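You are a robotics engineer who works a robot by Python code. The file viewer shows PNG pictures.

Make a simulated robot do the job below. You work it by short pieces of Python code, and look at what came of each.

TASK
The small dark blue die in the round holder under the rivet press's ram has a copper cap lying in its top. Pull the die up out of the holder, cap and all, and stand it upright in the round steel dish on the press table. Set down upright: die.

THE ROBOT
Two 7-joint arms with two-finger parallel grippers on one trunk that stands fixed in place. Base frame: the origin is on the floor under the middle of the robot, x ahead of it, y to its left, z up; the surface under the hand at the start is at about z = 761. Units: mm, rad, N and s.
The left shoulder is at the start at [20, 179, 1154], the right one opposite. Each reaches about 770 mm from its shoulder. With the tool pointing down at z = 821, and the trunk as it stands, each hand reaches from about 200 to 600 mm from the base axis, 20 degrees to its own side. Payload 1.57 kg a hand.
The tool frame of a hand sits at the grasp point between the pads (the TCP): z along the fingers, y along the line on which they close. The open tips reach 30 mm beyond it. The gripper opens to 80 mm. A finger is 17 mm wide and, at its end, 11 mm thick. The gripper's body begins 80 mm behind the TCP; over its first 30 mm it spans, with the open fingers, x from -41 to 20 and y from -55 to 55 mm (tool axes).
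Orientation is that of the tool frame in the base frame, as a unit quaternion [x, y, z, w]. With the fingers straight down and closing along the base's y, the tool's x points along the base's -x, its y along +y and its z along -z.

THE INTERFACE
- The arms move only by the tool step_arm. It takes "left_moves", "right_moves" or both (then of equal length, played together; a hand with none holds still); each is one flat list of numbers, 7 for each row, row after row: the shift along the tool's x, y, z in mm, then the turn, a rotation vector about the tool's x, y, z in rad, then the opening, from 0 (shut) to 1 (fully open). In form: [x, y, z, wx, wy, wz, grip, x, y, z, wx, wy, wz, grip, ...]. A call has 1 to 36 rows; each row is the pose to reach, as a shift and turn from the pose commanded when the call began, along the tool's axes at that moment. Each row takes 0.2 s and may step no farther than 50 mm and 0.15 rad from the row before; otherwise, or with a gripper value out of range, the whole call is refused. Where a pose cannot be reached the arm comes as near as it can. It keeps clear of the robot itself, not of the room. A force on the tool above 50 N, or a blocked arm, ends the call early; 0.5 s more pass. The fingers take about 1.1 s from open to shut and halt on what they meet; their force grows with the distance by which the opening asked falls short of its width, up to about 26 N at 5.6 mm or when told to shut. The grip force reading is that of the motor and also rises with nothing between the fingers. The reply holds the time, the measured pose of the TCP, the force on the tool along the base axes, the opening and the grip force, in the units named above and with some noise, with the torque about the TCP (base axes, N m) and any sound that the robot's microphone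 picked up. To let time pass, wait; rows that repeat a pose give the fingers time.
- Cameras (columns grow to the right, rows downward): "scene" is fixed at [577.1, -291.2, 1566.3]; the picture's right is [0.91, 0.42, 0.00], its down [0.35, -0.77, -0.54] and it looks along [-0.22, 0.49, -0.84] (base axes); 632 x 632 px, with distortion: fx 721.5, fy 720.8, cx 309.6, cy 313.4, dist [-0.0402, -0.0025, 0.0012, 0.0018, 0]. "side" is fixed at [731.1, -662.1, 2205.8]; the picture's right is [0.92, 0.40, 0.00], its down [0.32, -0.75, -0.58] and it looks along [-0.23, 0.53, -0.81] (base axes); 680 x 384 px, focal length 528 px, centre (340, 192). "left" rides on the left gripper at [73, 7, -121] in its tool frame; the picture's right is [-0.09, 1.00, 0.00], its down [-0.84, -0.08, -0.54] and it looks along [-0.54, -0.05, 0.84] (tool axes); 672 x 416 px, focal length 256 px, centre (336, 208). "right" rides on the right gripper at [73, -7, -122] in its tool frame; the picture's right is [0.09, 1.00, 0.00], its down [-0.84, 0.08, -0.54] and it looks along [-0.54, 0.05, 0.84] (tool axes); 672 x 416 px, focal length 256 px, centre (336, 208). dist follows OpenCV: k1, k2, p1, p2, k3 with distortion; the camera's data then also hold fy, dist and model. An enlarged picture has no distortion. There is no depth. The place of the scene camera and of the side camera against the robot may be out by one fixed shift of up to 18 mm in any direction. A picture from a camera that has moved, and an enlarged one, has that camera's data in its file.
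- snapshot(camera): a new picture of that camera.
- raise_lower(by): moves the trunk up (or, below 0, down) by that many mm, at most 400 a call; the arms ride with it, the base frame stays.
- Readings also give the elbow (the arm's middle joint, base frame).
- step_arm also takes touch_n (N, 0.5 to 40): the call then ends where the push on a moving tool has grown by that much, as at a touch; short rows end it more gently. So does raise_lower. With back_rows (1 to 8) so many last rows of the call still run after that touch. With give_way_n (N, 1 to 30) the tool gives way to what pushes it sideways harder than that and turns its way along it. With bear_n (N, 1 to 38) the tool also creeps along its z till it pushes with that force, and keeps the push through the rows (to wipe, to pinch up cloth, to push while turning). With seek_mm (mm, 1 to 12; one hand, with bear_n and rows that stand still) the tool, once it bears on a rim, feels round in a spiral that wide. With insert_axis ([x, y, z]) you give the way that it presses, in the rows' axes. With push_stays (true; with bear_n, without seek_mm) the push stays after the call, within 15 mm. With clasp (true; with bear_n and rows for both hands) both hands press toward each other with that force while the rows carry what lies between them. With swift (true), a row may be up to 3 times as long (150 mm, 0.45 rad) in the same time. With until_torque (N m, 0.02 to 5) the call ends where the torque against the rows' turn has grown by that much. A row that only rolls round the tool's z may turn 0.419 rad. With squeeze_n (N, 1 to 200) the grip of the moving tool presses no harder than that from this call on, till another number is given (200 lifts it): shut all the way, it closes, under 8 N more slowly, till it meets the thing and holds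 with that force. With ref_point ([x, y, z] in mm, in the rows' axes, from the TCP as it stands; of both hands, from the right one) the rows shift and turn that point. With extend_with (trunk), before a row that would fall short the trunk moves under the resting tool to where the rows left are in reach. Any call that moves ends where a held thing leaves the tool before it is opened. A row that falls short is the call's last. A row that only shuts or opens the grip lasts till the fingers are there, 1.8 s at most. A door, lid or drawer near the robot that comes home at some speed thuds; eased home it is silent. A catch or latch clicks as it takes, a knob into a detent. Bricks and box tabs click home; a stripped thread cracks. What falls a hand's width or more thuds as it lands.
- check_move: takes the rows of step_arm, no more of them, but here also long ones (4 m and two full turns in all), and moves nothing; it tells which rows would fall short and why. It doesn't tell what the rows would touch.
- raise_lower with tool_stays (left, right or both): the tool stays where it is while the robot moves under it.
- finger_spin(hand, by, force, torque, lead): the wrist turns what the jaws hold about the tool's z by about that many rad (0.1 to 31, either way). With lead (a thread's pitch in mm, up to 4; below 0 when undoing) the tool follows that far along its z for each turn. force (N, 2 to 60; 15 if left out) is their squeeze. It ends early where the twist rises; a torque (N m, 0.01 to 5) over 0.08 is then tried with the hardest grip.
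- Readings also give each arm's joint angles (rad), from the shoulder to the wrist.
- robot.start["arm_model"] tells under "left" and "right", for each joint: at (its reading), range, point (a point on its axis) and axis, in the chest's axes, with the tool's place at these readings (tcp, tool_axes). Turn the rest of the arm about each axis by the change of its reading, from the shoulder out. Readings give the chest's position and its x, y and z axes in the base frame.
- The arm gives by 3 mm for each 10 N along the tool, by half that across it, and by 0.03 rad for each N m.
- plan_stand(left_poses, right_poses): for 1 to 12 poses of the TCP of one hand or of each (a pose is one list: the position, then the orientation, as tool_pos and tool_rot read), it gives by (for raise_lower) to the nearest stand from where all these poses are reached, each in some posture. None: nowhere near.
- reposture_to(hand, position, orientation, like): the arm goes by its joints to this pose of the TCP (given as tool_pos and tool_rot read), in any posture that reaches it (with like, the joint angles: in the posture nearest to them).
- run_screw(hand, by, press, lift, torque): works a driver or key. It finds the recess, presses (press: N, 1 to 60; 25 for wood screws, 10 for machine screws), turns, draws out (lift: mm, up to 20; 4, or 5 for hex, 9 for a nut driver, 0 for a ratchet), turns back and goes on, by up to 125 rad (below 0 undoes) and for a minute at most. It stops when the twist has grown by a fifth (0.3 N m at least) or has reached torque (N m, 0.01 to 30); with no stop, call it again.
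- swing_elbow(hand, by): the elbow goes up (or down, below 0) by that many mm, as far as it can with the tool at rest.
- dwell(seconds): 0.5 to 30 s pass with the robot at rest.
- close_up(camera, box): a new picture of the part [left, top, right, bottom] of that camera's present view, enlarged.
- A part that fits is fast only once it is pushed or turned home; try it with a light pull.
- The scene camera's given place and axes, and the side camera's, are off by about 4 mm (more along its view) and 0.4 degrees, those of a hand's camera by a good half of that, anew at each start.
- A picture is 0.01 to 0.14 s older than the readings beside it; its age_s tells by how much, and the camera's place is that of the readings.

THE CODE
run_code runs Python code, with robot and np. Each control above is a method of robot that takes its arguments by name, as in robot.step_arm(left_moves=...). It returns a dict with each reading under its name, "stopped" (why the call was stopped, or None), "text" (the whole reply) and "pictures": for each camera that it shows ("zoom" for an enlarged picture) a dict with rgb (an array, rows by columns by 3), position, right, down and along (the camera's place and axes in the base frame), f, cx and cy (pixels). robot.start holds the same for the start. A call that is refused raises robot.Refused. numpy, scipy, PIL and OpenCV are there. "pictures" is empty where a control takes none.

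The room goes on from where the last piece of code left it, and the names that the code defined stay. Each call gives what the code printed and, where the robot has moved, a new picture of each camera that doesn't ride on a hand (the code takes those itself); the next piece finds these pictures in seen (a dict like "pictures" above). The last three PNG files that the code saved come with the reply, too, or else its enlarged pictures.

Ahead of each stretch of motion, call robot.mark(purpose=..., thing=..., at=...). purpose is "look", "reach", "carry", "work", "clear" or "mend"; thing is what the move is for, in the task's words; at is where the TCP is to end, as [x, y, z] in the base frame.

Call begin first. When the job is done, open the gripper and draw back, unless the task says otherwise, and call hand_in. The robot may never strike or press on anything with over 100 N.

Request:
begin()

```text
The code runs in /workdir/runs/start0.
t: 0.0
left_tool_pos: [269.7, 551.8, 1060.6]
left_tool_rot: [0.002, 1.0, 0.001, 0.0]
left_ft_force: [1.1, 0.2, -0.1]
left_wrist_torque: [-0.02, 0.0, -0.01]
left_width: 79.9
left_finger_force: 0.1
left_joint angles: [1.927, 0.26, 1.489, 1.417, 1.23, 1.609, 1.442]
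left_elbow: [276.5, 280.2, 1249.7]
right_tool_pos: [460.5, -41.4, 1081.8]
right_tool_rot: [0.001, 1.0, -0.001, -0.001]
right_ft_force: [-0.9, 0.6, 0.2]
right_wrist_torque: [-0.02, -0.02, 0.01]
right_width: 80.0
right_finger_force: 0.0
right_joint angles: [1.742, 0.312, -1.347, 1.288, -1.485, 1.878, -2.131]
right_elbow: [301.3, -242.1, 1210.0]
trunk travel left (down, up): [-207.0, 363.0]
chest position: [-0.9, -0.0, 1154.0]
chest axes: [[1.0, -0.0002, 0.0], [0.0002, 1.0, 0.0], [0.0, 0.0, 1.0]]
at 0 s; pictures: scene, side
```

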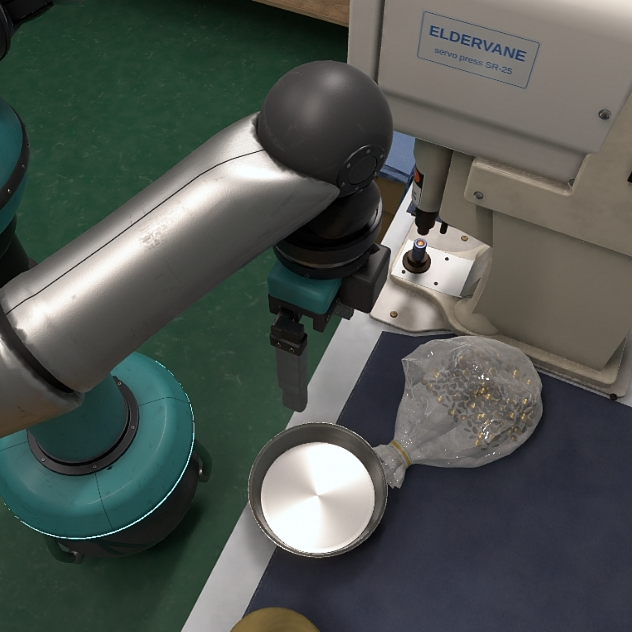

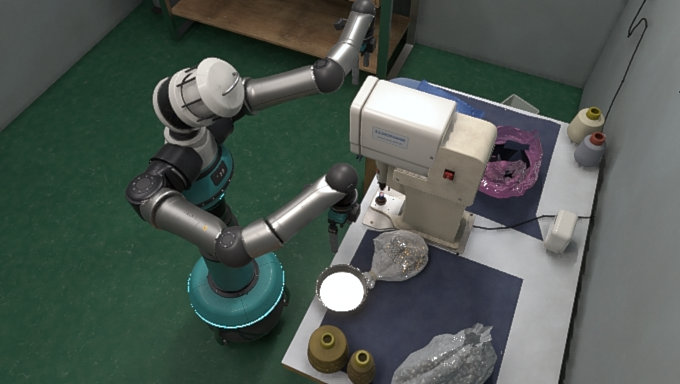

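```python
from PIL import Image
import json
print(robot.start.keys())
print(robot.start['arm_model'])
def save(p,n):
    Image.fromarray(np.asarray(p['rgb']).astype('uint8')).save(n)
def info(p): return {k:v for k,v in p.items() if k!='rgb'}
z1=robot.close_up(camera='scene',box=[370,190,475,295])['pictures']['zoom'];save(z1,'z1.png');print(info(z1))
z2=robot.close_up(camera='side',box=[350,165,420,225])['pictures']['zoom'];save(z2,'z2.png');print(info(z2))
r=robot.snapshot(camera='right')['pictures']['right'];save(r,'r.png');print(info(r))
```

```text
dict_keys(['stopped', 'text', 't', 'left_tool_pos', 'left_tool_rot', 'left_ft_force', 'left_wrist_torque', 'left_width', 'left_finger_force', 'left_joint angles', 'left_elbow', 'right_tool_pos', 'right_tool_rot', 'right_ft_force', 'right_wrist_torque', 'right_width', 'right_finger_force', 'right_joint angles', 'right_elbow', 'trunk travel left (down, up)', 'chest position', 'chest axes', 'pictures', 'arm_model'])
{'left': {'at': [1.92649, 0.2604, 1.48877, 1.41668, 1.22976, 1.60919, 1.44147], 'range': [[-1.15192, 2.96706], [-0.40143, 2.56563], [-2.56563, 2.56563], [0.03491, 2.51327], [-2.86234, 2.86234], [-2.00713, 2.00713], [-3.00197, 3.00197]], 'point': [[20.0, 113.2, 0.0], [20.0, 179.2, 0.0], [99.1, 201.7, 29.4], [276.1, 281.5, 97.6], [291.7, 369.7, 110.5], [268.6, 550.9, 117.7], [268.6, 551.0, 62.7]], 'axis': [[0.0, -1.0, 0.0], [-0.3483, 0.0, 0.9374], [-0.9058, -0.2575, -0.3365], [-0.3273, -0.0792, 0.9416], [0.1268, -0.9911, -0.0393], [-0.9919, -0.1269, -0.0003], [-0.0002, -0.0009, 1.0]], 'slides': [False, False, False, False, False, False, False], 'tcp': [268.6, 551.1, -92.3], 'tool_axes': [[-1.0, 0.002, -0.0002], [0.002, 1.0, 0.0009], [0.0002, 0.0009, -1.0]]}, 'right': {'at': [1.74219, 0.31154, -1.34809, 1.2884, -1.48545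, 1.87867, -2.1314], 'range': [[-1.15192, 2.96706], [-0.40143, 2.56563], [-2.56563, 2.56563], [0.03491, 2.51327], [-2.86234, 2.86234], [-2.00713, 2.00713], [-3.00197, 3.00197]], 'point': [[20.0, -113.2, 0.0], [20.0, -179.2, 0.0], [101.9, -206.0, 14.2], [300.4, -242.2, 54.9], [367.6, -188.5, 83.3], [460.4, -41.2, 138.7], [460.4, -41.2, 83.7]], 'axis': [[0.0, -1.0, 0.0], [0.1706, 0.0, -0.9853], [0.9379, -0.3066, 0.1624], [-0.2331, -0.2103, 0.9494], [0.5081, 0.8061, 0.3033], [-0.846, 0.5332, 0.0001], [0.0001, 0.0004, -1.0]], 'slides': [False, False, False, False, False, False, False], 'tcp': [460.5, -41.1, -71.3], 'tool_axes': [[-1.0, 0.0018, -0.0001], [0.0018, 1.0, 0.0004], [0.0001, 0.0004, -1.0]]}}
{'position': array([ 577.1, -291.2, 1566.3]), 'right': array([0.908 , 0.4189, 0.    ]), 'down': array([ 0.3537, -0.7667, -0.5358]), 'along': array([-0.2244,  0.4865, -0.8444]), 'f': 4323.5, 'cx': -361.7, 'cy': 742.6, 'age_s': 0.025}
{'position': array([ 731.1, -662.1, 2205.8]), 'right': array([0.917 , 0.3989, 0.    ]), 'down': array([ 0.3245, -0.7458, -0.5817]), 'along': array([-0.2321,  0.5334, -0.8134]), 'f': 3376.1, 'cx': 52.0, 'cy': 172.8, 'age_s': 0.05}
{'position': array([ 387.9,  -47. , 1205.1]), 'right': array([-9.060e-02,  9.959e-01, -4.000e-04]), 'down': array([0.8375, 0.0764, 0.541 ]), 'along': array([ 0.5388,  0.0487, -0.841 ]), 'f': 256.1, 'cx': 336.0, 'cy': 208.0, 'age_s': 0.043}
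at 0 s; pictures: z1.png, z2.png, r.png
```

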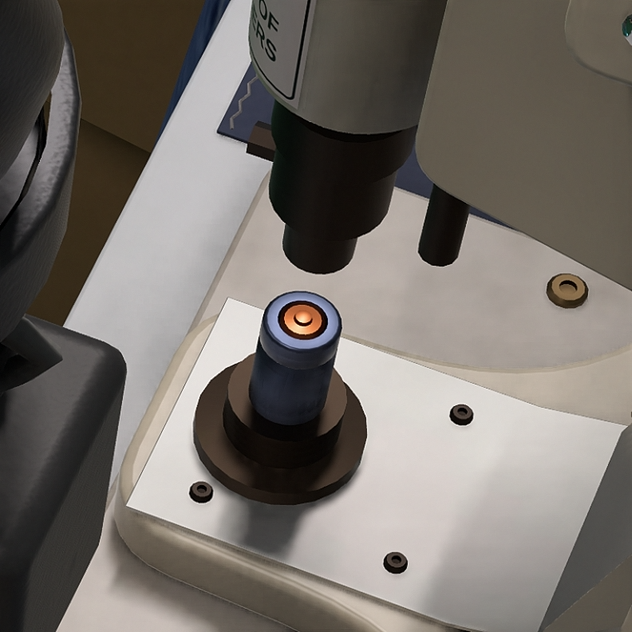

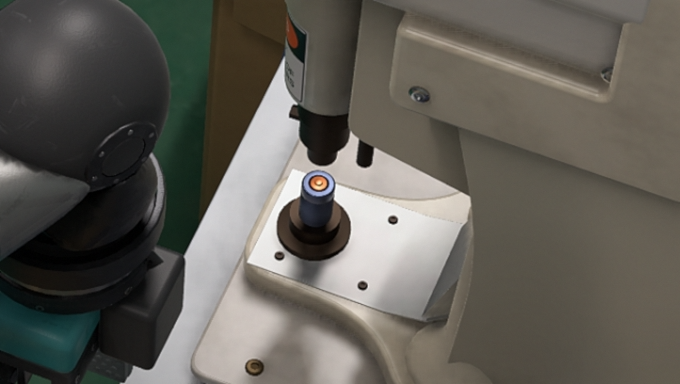

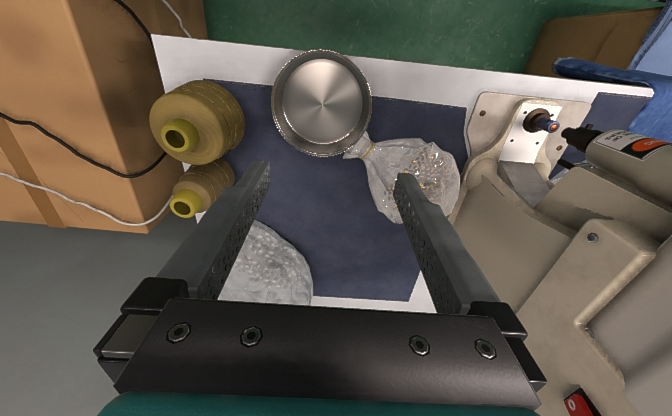

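```python
z3=robot.close_up(camera='right',box=[500,85,612,165])['pictures']['zoom'];save(z3,'z3.png');print(info(z3),z3['rgb'].shape)
z4=robot.close_up(camera='right',box=[240,40,420,170])['pictures']['zoom'];save(z4,'z4.png');print(info(z4),z4['rgb'].shape)
l=robot.snapshot(camera='left')['pictures']['left'];save(l,'l.png');print(info(l))
```

```text
{'position': array([ 387.9,  -47. , 1205.1]), 'right': array([-9.060e-02,  9.959e-01, -4.000e-04]), 'down': array([0.8375, 0.0764, 0.541 ]), 'along': array([ 0.5388,  0.0487, -0.841 ]), 'f': 1331.5, 'cx': -808.0, 'cy': 639.6, 'age_s': 0.043} (416, 672, 3)
{'position': array([ 387.9,  -47. , 1205.1]), 'right': array([-9.060e-02,  9.959e-01, -4.000e-04]), 'down': array([0.8375, 0.0764, 0.541 ]), 'along': array([ 0.5388,  0.0487, -0.841 ]), 'f': 819.4, 'cx': 355.2, 'cy': 537.6, 'age_s': 0.043} (416, 672, 3)
{'position': array([ 196.2,  557.9, 1181.7]), 'right': array([ 0.0954,  0.9954, -0.0012]), 'down': array([ 0.8371, -0.0795,  0.5412]), 'along': array([ 0.5386, -0.0526, -0.8409]), 'f': 256.1, 'cx': 336.0, 'cy': 208.0, 'age_s': 0.054}
at 0 s; pictures: z3.png, z4.png, l.png
```

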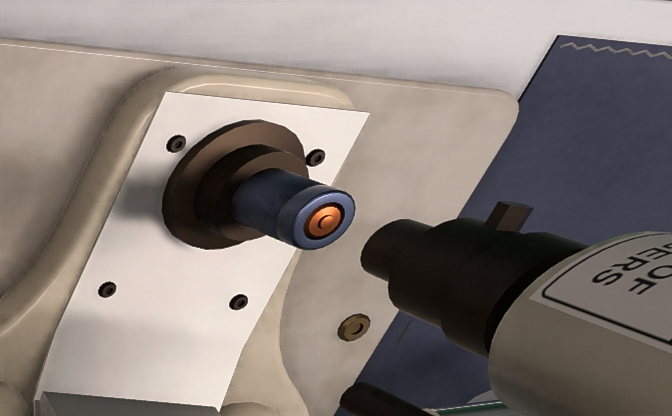

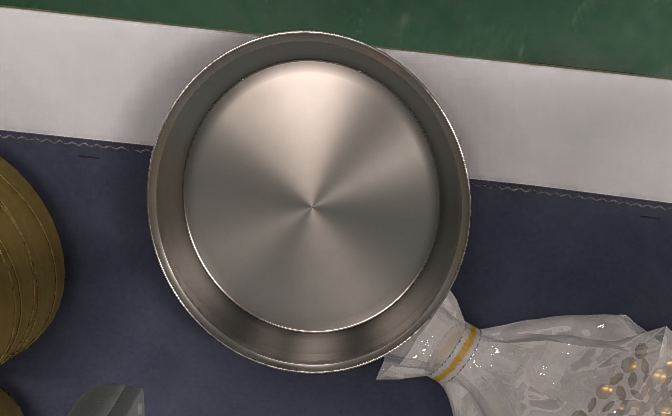

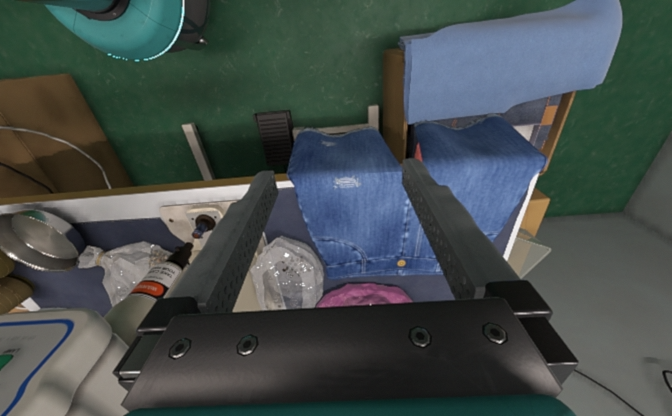

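```python
z5=robot.close_up(camera='left',box=[140,195,252,265])['pictures']['zoom'];save(z5,'z5.png');print(info(z5),z5['rgb'].shape)
z6=robot.close_up(camera='scene',box=[235,405,405,575])['pictures']['zoom'];save(z6,'z6.png');print(info(z6),z6['rgb'].shape)
def ray(p,u,v):
    d=np.array(p['along'])+np.array(p['right'])*(u-p['cx'])/p['f']+np.array(p['down'])*(v-p['cy'])/p['f']
    return np.array(p['position'],float),d/np.linalg.norm(d)
def tri(*rs):
    A=np.zeros((3,3));b=np.zeros(3)
    for o,d in rs:
        M=np.eye(3)-np.outer(d,d);A+=M;b+=M@o
    x=np.linalg.solve(A,b)
    return x.round(1),[round(float(np.linalg.norm((np.eye(3)-np.outer(d,d))@(x-o))),1) for o,d in rs]
def onz(r,z):
    o,d=r;return (o+d*(z-o[2])/d[2]).round(1)
def proj(p,X):
    d=np.array(X,float)-p['position'];zz=d@p['along']
    return np.array([p['cx']+p['f']*(d@p['right'])/zz,p['cy']+p['f']*(d@p['down'])/zz])
print(tri(ray(z1,303,318),ray(z3,324,221)))
print(tri(ray(z1,303,318),ray(z3,324,221),ray(z2,318.5,182)))
```

```text
{'position': array([ 196.2,  557.9, 1181.7]), 'right': array([ 0.0954,  0.9954, -0.0012]), 'down': array([ 0.8371, -0.0795,  0.5412]), 'along': array([ 0.5386, -0.0526, -0.8409]), 'f': 1521.7, 'cx': 1168.0, 'cy': 77.3, 'age_s': 0.054} (416, 672, 3)
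{'position': array([ 577.1, -291.2, 1566.3]), 'right': array([0.908 , 0.4189, 0.    ]), 'down': array([ 0.3537, -0.7667, -0.5358]), 'along': array([-0.2244,  0.4865, -0.8444]), 'f': 2660.0, 'cx': 278.2, 'cy': -338.4, 'age_s': 0.025} (632, 632, 3)
(array([464.7, 297.9, 812.9]), [5.4, 5.4])
(array([463.4, 293.7, 819.2]), [4.9, 6.3, 2.8])
at 0 s; pictures: z5.png, z6.png
```

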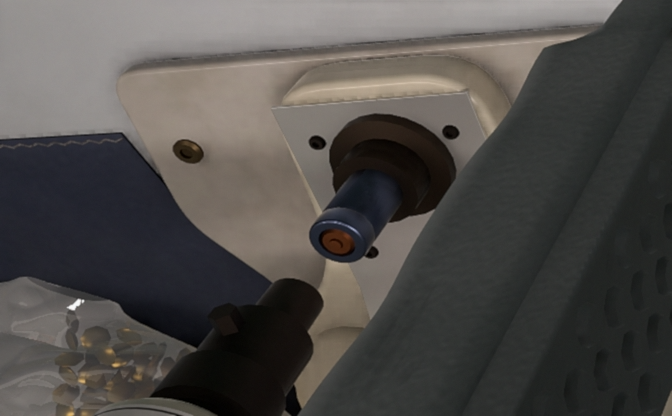

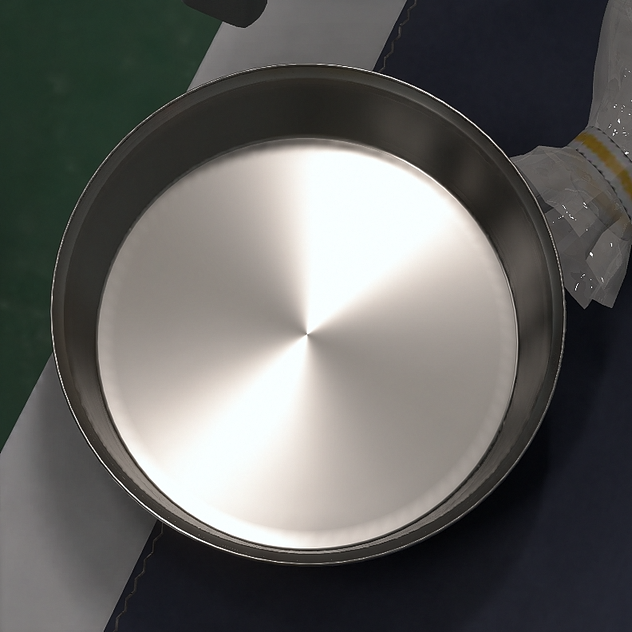

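```python
print('cap L,R',tri(ray(z5,337,241),ray(z3,324,221)))
print('cap L,scene',tri(ray(z5,337,241),ray(z1,303,318)))
# screws: front -y, front +y, back +y , back -y
print('screw f-y',tri(ray(z5,317,142),ray(z3,176,144)), tri(ray(z5,317,142),ray(z3,176,144),ray(z1,201,490)))
print('screw f+y',tri(ray(z5,451,132),ray(z3,316.5,158)))
print('screw b+y',tri(ray(z5,371,253),ray(z3,239,302)), tri(ray(z5,371,253),ray(z3,239,302),ray(z1,461,412)))
print('brass',tri(ray(z1,567,286),ray(z3,355,327)))
print('dish',tri(ray(z6,307,334),ray(z4,312,208)), onz(ray(z4,312,208),763), onz(ray(z6,307,334),763))
```

```text
cap L,R (array([461.6, 280.9, 823.6]), [1.2, 1.2])
cap L,scene (array([461.4, 287.4, 829.9]), [5.6, 5.6])
screw f-y (array([451.7, 258.8, 782.7]), [1.1, 1.1]) (array([452.5, 262.6, 786.1]), [4.2, 4.6, 7.5])
screw f+y (array([451.8, 303.2, 783. ]), [1.1, 1.1])
screw b+y (array([484.8, 277.8, 808.8]), [6.7, 6.7]) (array([491.2, 283.5, 810.5]), [14.9, 2.2, 16.2])
brass (array([509.8, 378.3, 755.7]), [5.5, 5.5])
dish (array([473.7, -57.4, 783.9]), [4.9, 4.9]) [474.2 -61.4 763. ] [474.5 -47.5 763. ]
at 0 s; pictures: none, as the robot has not moved
```

```python
import cv2
def overlay(p,circs,name,scale=2,shift=(0,0),pts=()):
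    im=cv2.resize(np.asarray(p['rgb']).astype('uint8'),None,fx=scale,fy=scale,interpolation=cv2.INTER_CUBIC)
    im=(255*(im/255.)**0.6).astype('uint8')
    for (x,y,z,r_) in circs:
        P=np.array([(proj(p,[x+r_*np.cos(a),y+r_*np.sin(a),z])+shift+0.5)*scale-0.5 for a in np.linspace(0,2*np.pi,48)])
        for q in P: cv2.circle(im,(int(round(q[0])),int(round(q[1]))),1,(0,255,0),-1)
    for X in pts:
        q=(proj(p,X)+shift+0.5)*scale-0.5
        cv2.circle(im,(int(round(q[0])),int(round(q[1]))),3,(255,0,0),-1)
    Image.fromarray(im).save(name)
cx,cy=461.6,280.9
C=[(cx,cy,823,9),(cx,cy,797,9),(cx,cy,797,13),(cx,cy,786,19.5),(cx,cy,850,7.5)]
overlay(z3,C,'o3.png',shift=np.array([324,221])-proj(z3,[cx,cy,823.6]))
overlay(z5,C,'o5.png',shift=np.array([337,241])-proj(z5,[cx,cy,823.6]))
overlay(z1,C,'o1.png',shift=np.array([303,318])-proj(z1,[cx,cy,823.6]))
```

```text
at 0 s; pictures: o3.png, o5.png, o1.png
```

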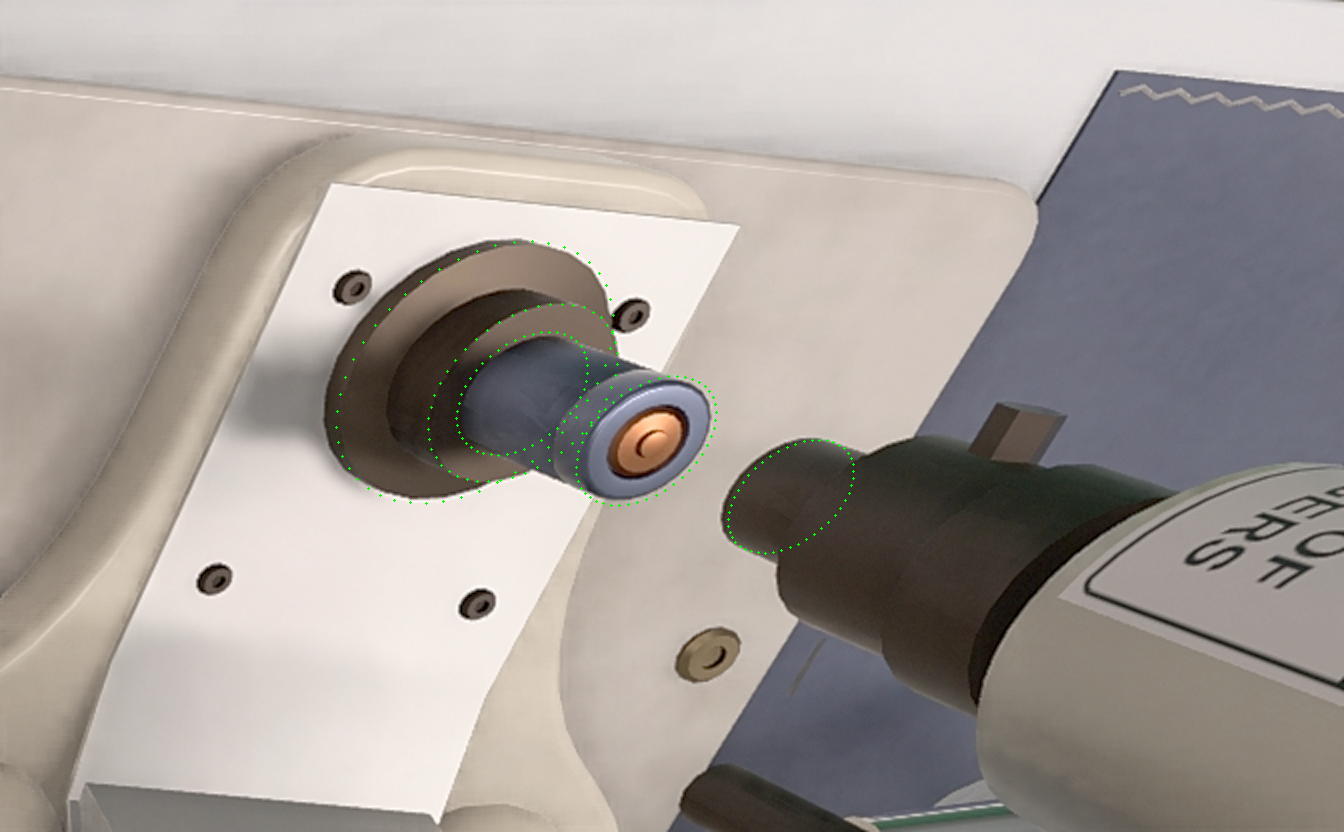

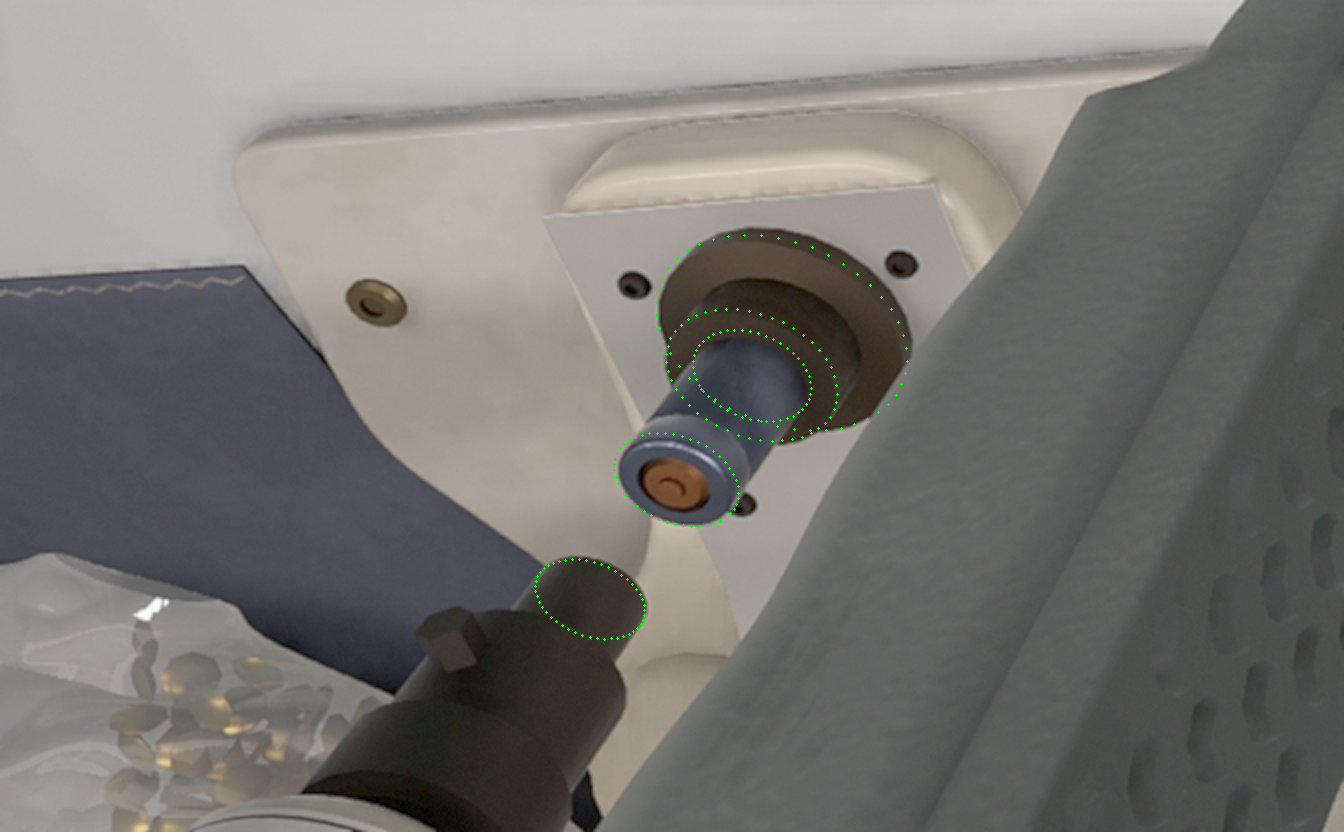

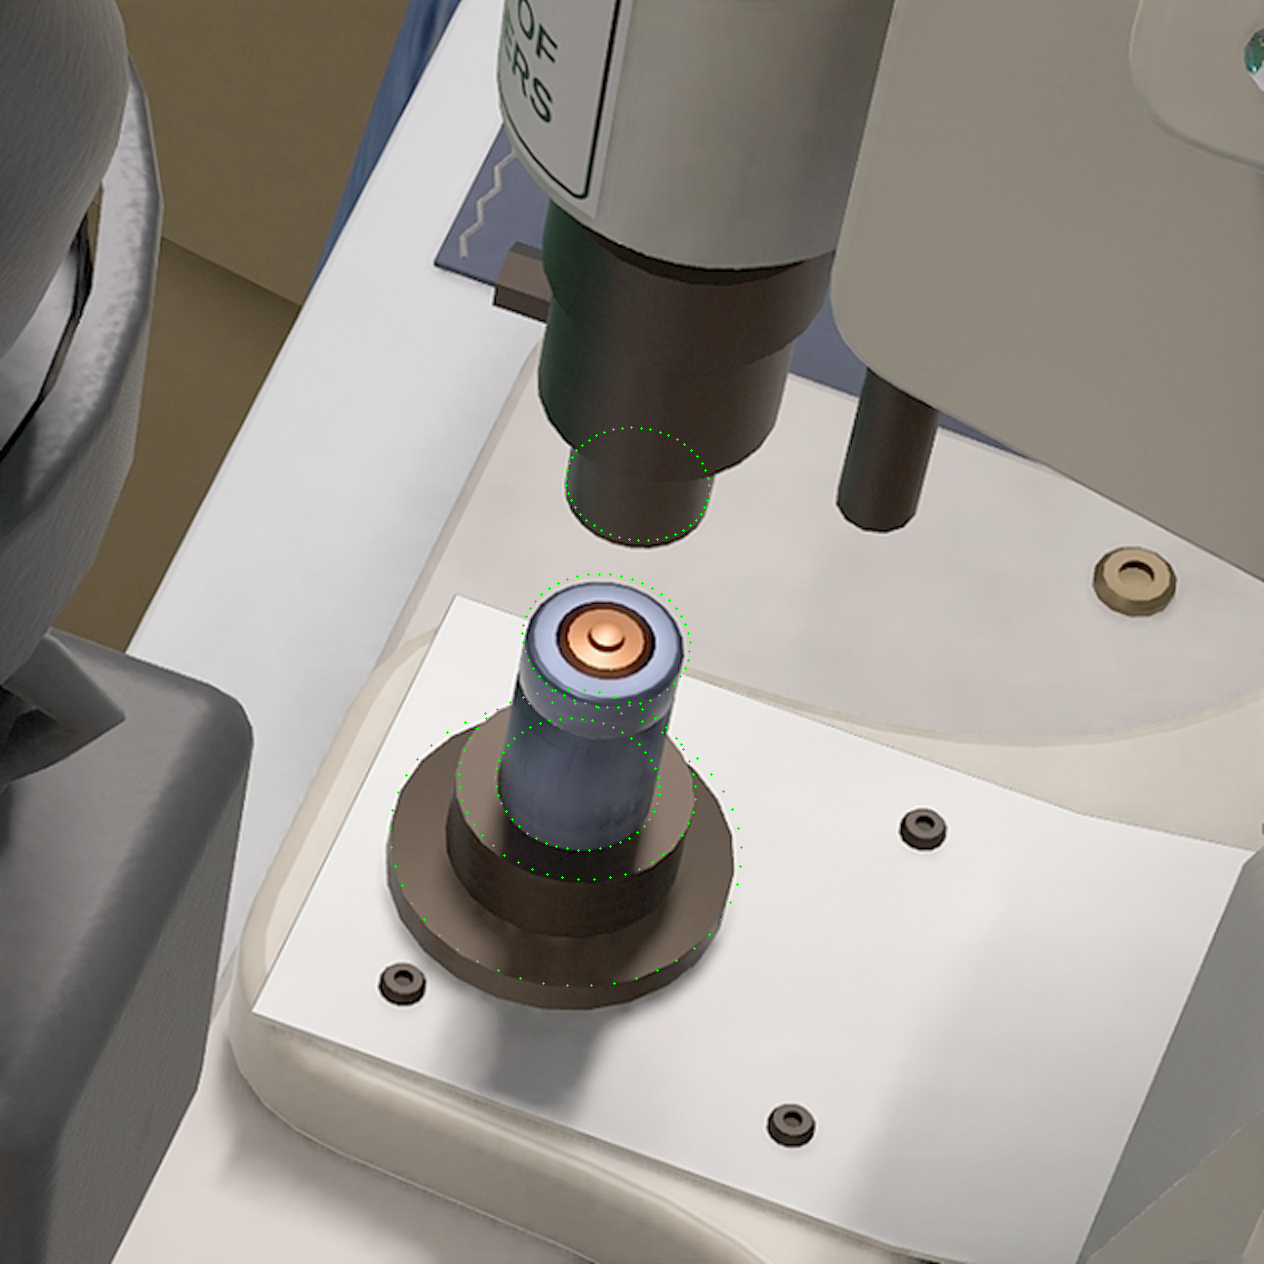

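```python
from scipy.optimize import least_squares
# scene camera shift from common points
pts=[([461.6,280.9,823.6],z1,(303,318)),([451.7,258.8,782.7],z1,(201,490)),([474.2,-61.4,763],z6,(307,334))]
def f(s): return np.concatenate([proj(p,np.array(X)+s)-uv for X,p,uv in pts]+[s*0.1])
s=least_squares(f,np.zeros(3)).x;print(s,f(s))
D=[(474.2,-61.4,763,68),(474.2,-61.4,800,79)]
overlay(z4,D,'o4.png')
overlay(z6,D,'o6.png',shift=np.array([307,334])-proj(z6,[474.2,-61.4,763]),scale=1)
z7=robot.close_up(camera='side',box=[290,60,510,250])['pictures']['zoom']
overlay(z7,[],'z7.png',shift=np.array([0,0]),pts=[np.array([461.6,280.9,z])+s for z in (823,850,900,950,1000,1050,1100,1150)]+[np.array([x,280.9,1150])+s for x in (400,420,440)])
```

```text
[ 2.94624412 13.24043269  2.35970735] [-3.57661289 -0.35094317 -1.54132078 -1.81400513  7.1827997   3.03631326
  0.29462441  1.32404327  0.23597073]
at 0 s; pictures: o4.png, o6.png, z7.png
```

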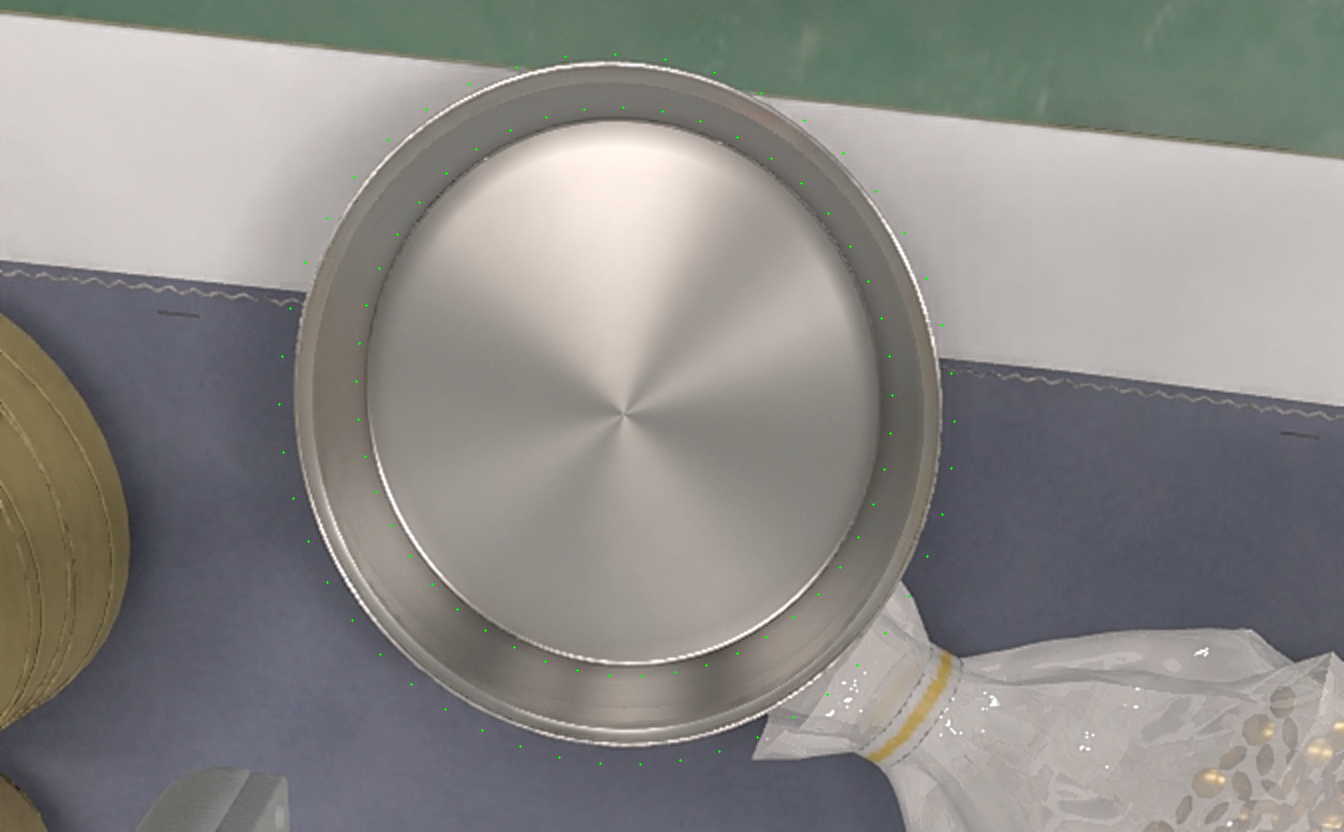

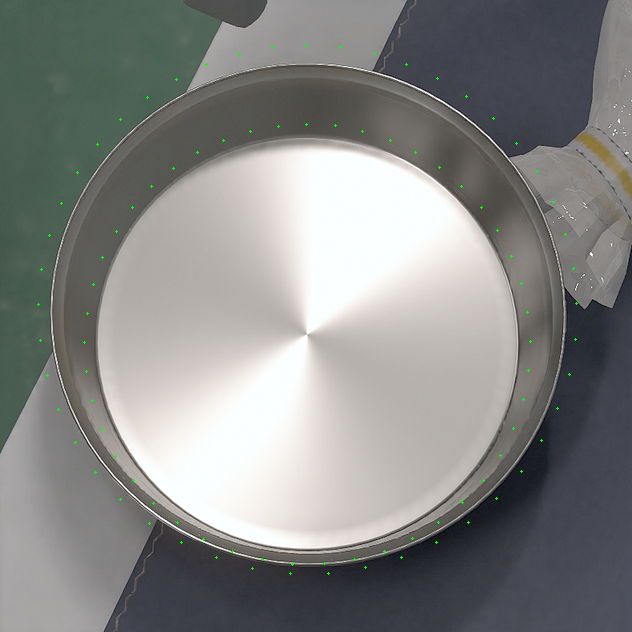

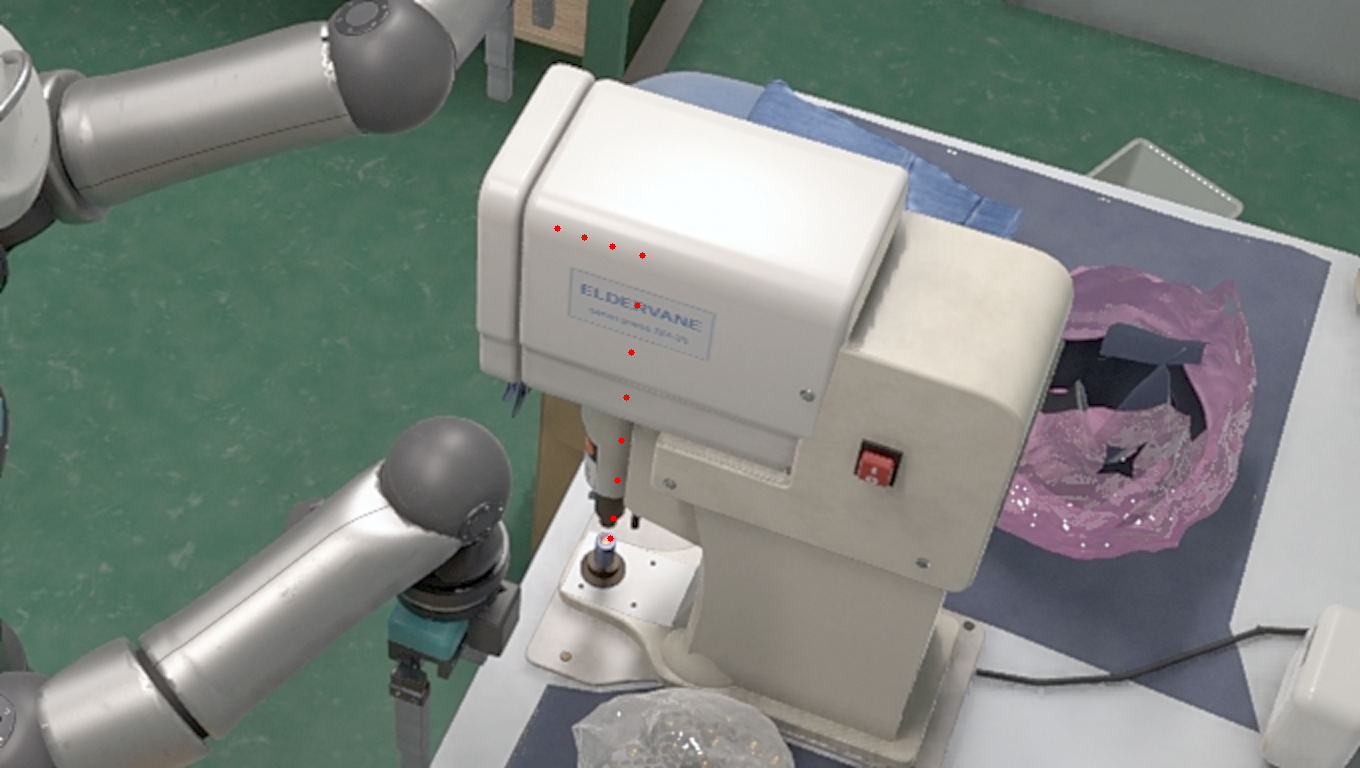

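```python
from scipy.spatial.transform import Rotation as Rot, Slerp
def ony(r,y):
    o,d=r;return (o+d*(y-o[1])/d[1]).round(1)
for y in (205,220,235):
    print(y,ony(ray(z7,241,185),y+13)-s, ony(ray(z7,241,95),y+13)-s, ony(ray(z7,278,33),2*281-y+13)-s)
def Rtool(pitch,yaw):
    p=np.radians(pitch)
    z=np.array([np.cos(p),0,-np.sin(p)]);y=np.array([0,1,0.]);x=np.cross(y,z)
    return Rot.from_euler('z',yaw,degrees=True)*Rot.from_matrix(np.c_[x,y,z])
cmd={'p':np.array(robot.start['left_tool_pos'],float),'R':Rot.from_quat(robot.start['left_tool_rot'])}
def rows(poses,base=None):
    base=base or cmd
    out=[]
    for p,R,g in poses:
        out+=list(base['R'].inv().apply(np.array(p)-base['p']))+list((base['R'].inv()*R).as_rotvec())+[g]
    return [float(v) for v in out]
for pitch,yaw,yaw2 in [(30,0,-25),(35,0,-25),(30,-15,-35),(35,-15,-35)]:
    R1=Rtool(pitch,yaw);R2=Rtool(pitch,yaw2)
    G=np.array([461.6,280.9,814])-R1.apply([0,0,20])
    Dp=np.array([474,-61,792])-R2.apply([0,0,20])
    P=[(G-R1.apply([0,0,60]),R1,.5),(G,R1,.5),(G+[0,0,20],R1,0),(G+[-60,0,25],R1,0),(Dp+[0,0,60],R2,0),(Dp,R2,0)]
    print(pitch,yaw,robot.check_move(left_moves=rows(P))['text'])
```

```text
205 [ 378.75375588  204.75956731 1073.84029265] [ 375.55375588  204.75956731 1246.54029265] [ 366.15375588  356.75956731 1219.14029265]
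220 [ 372.75375588  219.75956731 1054.64029265] [ 369.55375588  219.75956731 1230.24029265] [ 371.35375588  341.75956731 1233.44029265]
235 [ 366.75375588  234.75956731 1035.34029265] [ 363.55375588  234.75956731 1213.94029265] [ 376.65375588  326.75956731 1247.74029265]
30 0 left hand would fall short: row 1, 2, 3, 4, 5, 6 (row 1: joint 3, 5 at its end (1 is at the shoulder); short by 15.0 mm and 0.052 rad; another posture of the arm reaches the last pose; with extend_with the robot looks for a place from which the rows are in reach)
35 0 left hand would fall short: row 2, 4, 5, 6 (row 2: joint 3, 5 at its end (1 is at the shoulder); short by 51.0 mm and 0.017 rad; another posture of the arm reaches the last pose; with extend_with the robot looks for a place from which the rows are in reach)
30 -15 left hand would fall short: row 5, 6 (row 5: joint 2, 3, 5 at its end (1 is at the shoulder); short by 240.0 mm and 0.244 rad; another posture of the arm reaches the last pose; with extend_with the robot looks for a place from which the rows are in reach)
35 -15 left hand would fall short: row 5, 6 (row 5: joint 2, 3 at its end (1 is at the shoulder); short by 246.0 mm and 0.262 rad; another posture of the arm reaches the last pose; with extend_with the robot looks for a place from which the rows are in reach)
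at 0 s; pictures: scene, side
```

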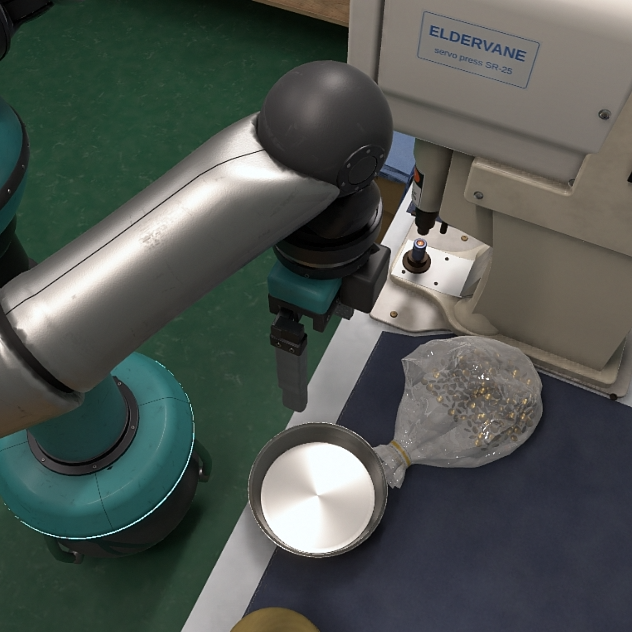

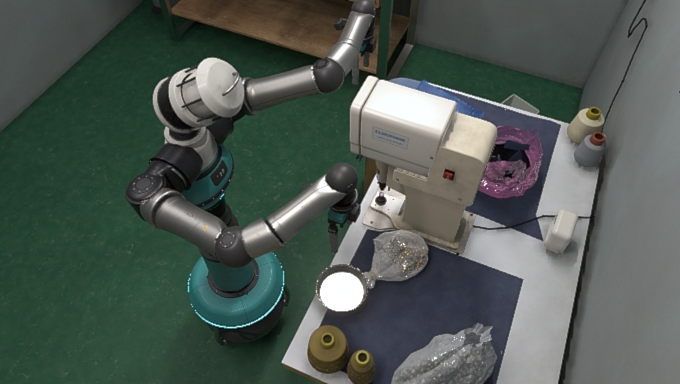

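```python
cmd={'p':np.array(robot.start['right_tool_pos'],float),'R':Rot.from_quat(robot.start['right_tool_rot'])}
for pitch,yaw,yaw2 in [(30,20,20),(30,35,35),(35,30,30),(35,40,40),(35,40,20),(40,35,35)]:
    R1=Rtool(pitch,yaw);R2=Rtool(pitch,yaw2)
    G=np.array([461.6,280.9,814])-R1.apply([0,0,20])
    Dp=np.array([474,-61,792])-R2.apply([0,0,20])
    P=[(G-R1.apply([0,0,60]),R1,.5),(G,R1,.5),(G+[0,0,20],R1,0),(G+[-40,-40,22],R1,0),(Dp+[0,0,60],R2,0),(Dp,R2,0),(Dp+[0,0,40]-R2.apply([0,0,80]),R2,.5)]
    print(pitch,yaw,yaw2,robot.check_move(right_moves=rows(P))['text'])
```

```text
30 20 20 right hand would fall short: row 2, 3, 5, 6, 7 (row 2: joint 2, 5 at its end (1 is at the shoulder); short by 31.0 mm and 0.0 rad; another posture of the arm reaches the last pose; with extend_with the robot looks for a place from which the rows are in reach)
30 35 35 right hand would fall short: row 2, 5, 6, 7 (row 2: joint 2, 5 at its end (1 is at the shoulder); short by 10.0 mm and 0.0 rad; another posture of the arm reaches the last pose; with extend_with the robot looks for a place from which the rows are in reach)
35 30 30 right hand would fall short: row 5, 6, 7 (row 5: joint 3, 5 at its end (1 is at the shoulder); short by 207.0 mm and 0.017 rad; another posture of the arm reaches the last pose; with extend_with the robot looks for a place from which the rows are in reach)
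35 40 40 right hand would fall short: row 5, 6, 7 (row 5: joint 5 at its end (1 is at the shoulder); short by 296.0 mm and 0.0 rad; another posture of the arm reaches the last pose; with extend_with the robot looks for a place from which the rows are in reach)
35 40 20 right hand would fall short: row 5, 6, 7 (row 5: joint 5 at its end (1 is at the shoulder); short by 276.0 mm and 0.332 rad; another posture of the arm reaches the last pose; with extend_with the robot looks for a place from which the rows are in reach)
40 35 35 every row is in reach
at 0 s; pictures: scene, side
```

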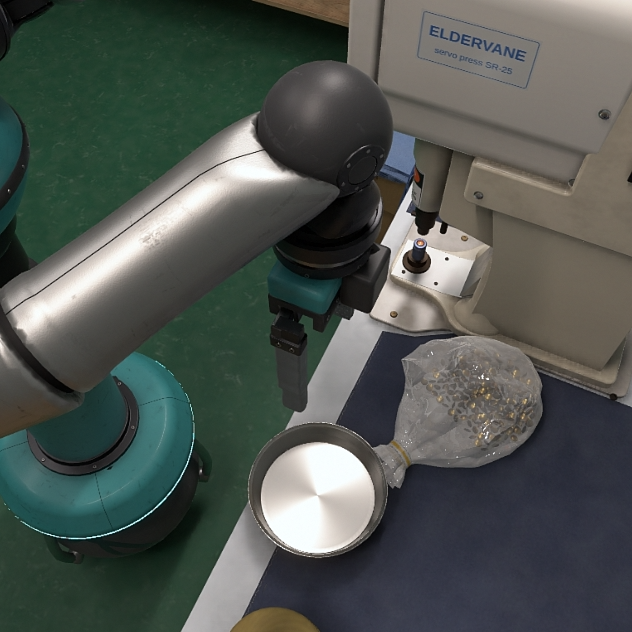

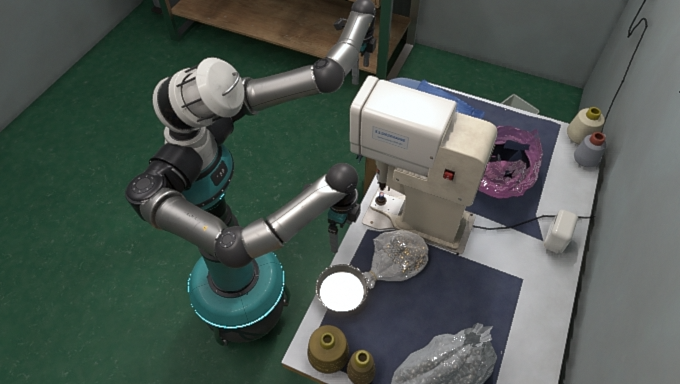

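```python
AM=robot.start['arm_model']
def fk(h,q,chest=np.array([-0.9,0,1154.])):
    m=AM[h];R=np.eye(3);t=np.zeros(3);pts=[]
    for i in range(7):
        a=np.array(m['axis'][i]);p=np.array(m['point'][i])
        pts.append(R@p+t+chest)
        Ri=Rot.from_rotvec(a/np.linalg.norm(a)*(q[i]-m['at'][i])).as_matrix()
        t=t+R@(p-Ri@p);R=R@Ri
    return R@np.array(m['tcp'])+t+chest, R@np.array(m['tool_axes']).T, np.array(pts)
def ik(h,p,R,q0,w=1.0,chest=np.array([-0.9,0,1154.])):
    rg=np.array(AM[h]['range'])
    def f(q):
        P,Rm,_=fk(h,q,chest)
        return np.r_[P-p,300*(R.inv()*Rot.from_matrix(Rm)).as_rotvec(),w*(q-q0)]
    r=least_squares(f,np.clip(q0,rg[:,0]+1e-3,rg[:,1]-1e-3),bounds=(rg[:,0],rg[:,1]))
    return r.x,np.linalg.norm(r.fun[:6])
def sim(h,P,q,p0,R0,n=8,chest=np.array([-0.9,0,1154.])):
    for p,R,g in P:
        sl=Slerp([0,1],Rot.concatenate([R0,R]))
        for t in np.linspace(0,1,n+1)[1:]:
            q,e=ik(h,p0+(p-p0)*t,sl(t),q,chest=chest)
        print('  ',q.round(2),round(e,1),fk(h,q,chest)[2][[3,5]].round().tolist())
        p0,R0=p,R
q0=np.array(robot.start['right_joint angles'])
for pitch,yaw,yaw2 in [(40,35,35),(40,50,50),(35,55,60),(40,45,60)]:
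    R1=Rtool(pitch,yaw);R2=Rtool(pitch,yaw2)
    G=np.array([461.6,280.9,814])-R1.apply([0,0,20])
    Dp=np.array([474,-61,792])-R2.apply([0,0,20])
    P=[(G-R1.apply([0,0,60]),R1,.5),(G,R1,.5),(G+[-40,-40,22],R1,0),(Dp+[0,0,60],R2,0),(Dp,R2,0),(Dp+[0,0,40]-R2.apply([0,0,80]),R2,.5)]
    print(pitch,yaw,yaw2,robot.check_move(right_moves=rows(P))['text'])
    sim('right',P,q0,cmd['p'],cmd['R'])
```

```text
40 35 35 every row is in reach
   [ 1.27 -0.15 -1.8   1.49 -2.75  1.08 -1.72] 0.0 [[288.0, -109.0, 1062.0], [280.0, 153.0, 1000.0]]
   [ 1.19 -0.28 -1.84  1.12 -2.74  0.86 -1.8 ] 0.0 [[269.0, -72.0, 1046.0], [317.0, 180.0, 962.0]]
   [ 1.24 -0.11 -1.83  1.53 -2.8   1.07 -1.7 ] 0.0 [[287.0, -121.0, 1053.0], [277.0, 140.0, 984.0]]
   [ 1.44  0.86 -1.98  2.02 -2.81  0.6  -1.87] 0.0 [[226.0, -383.0, 1116.0], [330.0, -162.0, 1000.0]]
   [ 1.03  0.84 -1.65  1.87 -2.86  0.58 -2.09] 0.0 [[202.0, -378.0, 1042.0], [330.0, -162.0, 940.0]]
   [ 1.21  1.13 -1.66  2.27 -2.67  0.71 -2.17] 0.0 [[159.0, -430.0, 1098.0], [279.0, -197.0, 1031.0]]
40 50 50 every row is in reach
   [ 1.2   0.01 -1.69  1.52 -2.65  0.83 -2.12] 0.0 [[290.0, -154.0, 1046.0], [319.0, 111.0, 1000.0]]
   [ 1.15 -0.16 -1.73  1.15 -2.6   0.65 -2.22] 0.0 [[275.0, -104.0, 1035.0], [348.0, 146.0, 962.0]]
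   [ 1.16  0.03 -1.71  1.55 -2.72  0.84 -2.1 ] 0.0 [[285.0, -159.0, 1033.0], [308.0, 106.0, 984.0]]
   [ 1.51  0.89 -2.04  1.89 -2.36  0.27 -2.47] 0.0 [[222.0, -389.0, 1128.0], [361.0, -196.0, 1000.0]]
   [ 1.28  0.84 -1.94  1.75 -2.51  0.22 -2.44] 0.0 [[221.0, -378.0, 1082.0], [361.0, -196.0, 940.0]]
   [ 1.72  1.1  -2.22  2.08 -2.22  0.25 -2.61] 0.0 [[173.0, -428.0, 1160.0], [321.0, -243.0, 1031.0]]
35 55 60 every row is in reach
   [ 1.13  0.09 -1.66  1.54 -2.74  0.7  -2.21] 0.0 [[282.0, -177.0, 1026.0], [325.0, 86.0, 980.0]]
   [ 1.1  -0.11 -1.7   1.17 -2.68  0.51 -2.28] 0.0 [[273.0, -120.0, 1020.0], [354.0, 127.0, 946.0]]
   [ 1.08  0.09 -1.66  1.56 -2.8   0.71 -2.19] 0.0 [[276.0, -177.0, 1014.0], [314.0, 87.0, 968.0]]
   [ 1.67  0.81 -2.33  1.76 -2.48 -0.11 -2.35] 0.0 [[236.0, -375.0, 1156.0], [380.0, -224.0, 984.0]]
   [ 1.42  0.78 -2.19  1.6  -2.51 -0.14 -2.45] 0.0 [[238.0, -367.0, 1104.0], [380.0, -224.0, 924.0]]
   [ 1.91  0.97 -2.57  1.9  -2.6  -0.2  -2.28] 0.0 [[194.0, -411.0, 1190.0], [347.0, -281.0, 1010.0]]
40 45 60 right hand would fall short: row 6 (row 6: joint 3, 5 at its end (1 is at the shoulder); short by 13.0 mm and 0.0 rad; another posture of the arm reaches the last pose; with extend_with the robot looks for a place from which the rows are in reach)
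   [ 1.22 -0.03 -1.73  1.53 -2.71  0.92 -1.97] 0.0 [[290.0, -141.0, 1050.0], [304.0, 124.0, 1000.0]]
   [ 1.16 -0.2  -1.76  1.15 -2.68  0.72 -2.06] 0.0 [[274.0, -95.0, 1037.0], [337.0, 156.0, 962.0]]
   [ 1.18 -0.01 -1.75  1.55 -2.77  0.92 -1.95] 0.0 [[286.0, -148.0, 1039.0], [297.0, 116.0, 984.0]]
   [ 1.79  0.72 -2.46  1.77 -2.46 -0.09 -2.28] 0.0 [[249.0, -358.0, 1183.0], [386.0, -214.0, 1000.0]]
   [ 1.54  0.72 -2.32  1.63 -2.5  -0.09 -2.36] 0.0 [[252.0, -355.0, 1127.0], [386.0, -214.0, 940.0]]
   [ 1.95  0.92 -2.57  1.92 -2.86 -0.13 -1.96] 8.6 [[203.0, -402.0, 1201.0], [354.0, -265.0, 1024.0]]
at 0 s; pictures: scene, side
```

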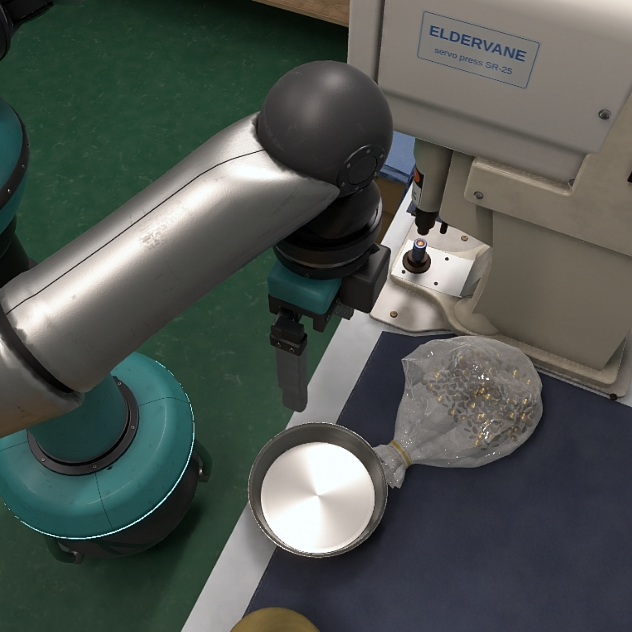

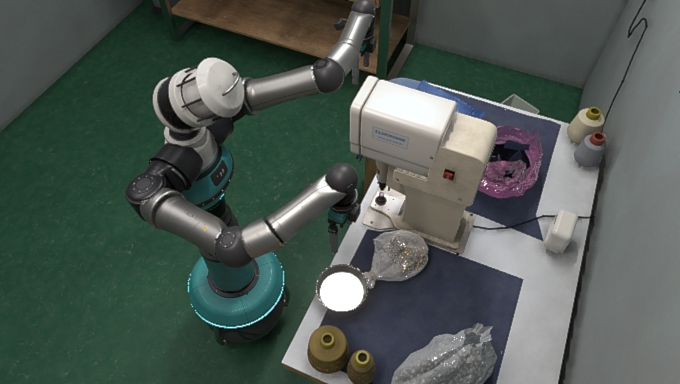

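```python
z8=robot.close_up(camera='scene',box=[230,190,460,420])['pictures']['zoom']
T=cmd['p']+s
pts=[T+cmd['R'].apply([x,y,z]) for x in (-41,-75) for y in (-30,30) for z in (-110,-160)]+[T+cmd['R'].apply([x,y,30]) for x in (-8.5,8.5) for y in (-40,-51,40)]
overlay(z8,[],'z8.png',pts=pts,shift=np.zeros(2))
z9=robot.close_up(camera='right',box=[500,90,672,260])['pictures']['zoom']
overlay(z9,[(cx,cy,z,r_) for z,r_ in [(866,12.5),(905,20),(950,20)]],'z9.png',shift=np.zeros(2))
z10=robot.close_up(camera='left',box=[0,200,300,416])['pictures']['zoom']
overlay(z10,[(cx,cy,z,r_) for z,r_ in [(866,12.5),(905,20),(950,20)]],'z10.png',shift=np.zeros(2),pts=[(371,220,1054),(371,342,1054)])
```

```text
at 0 s; pictures: z8.png, z9.png, z10.png
```

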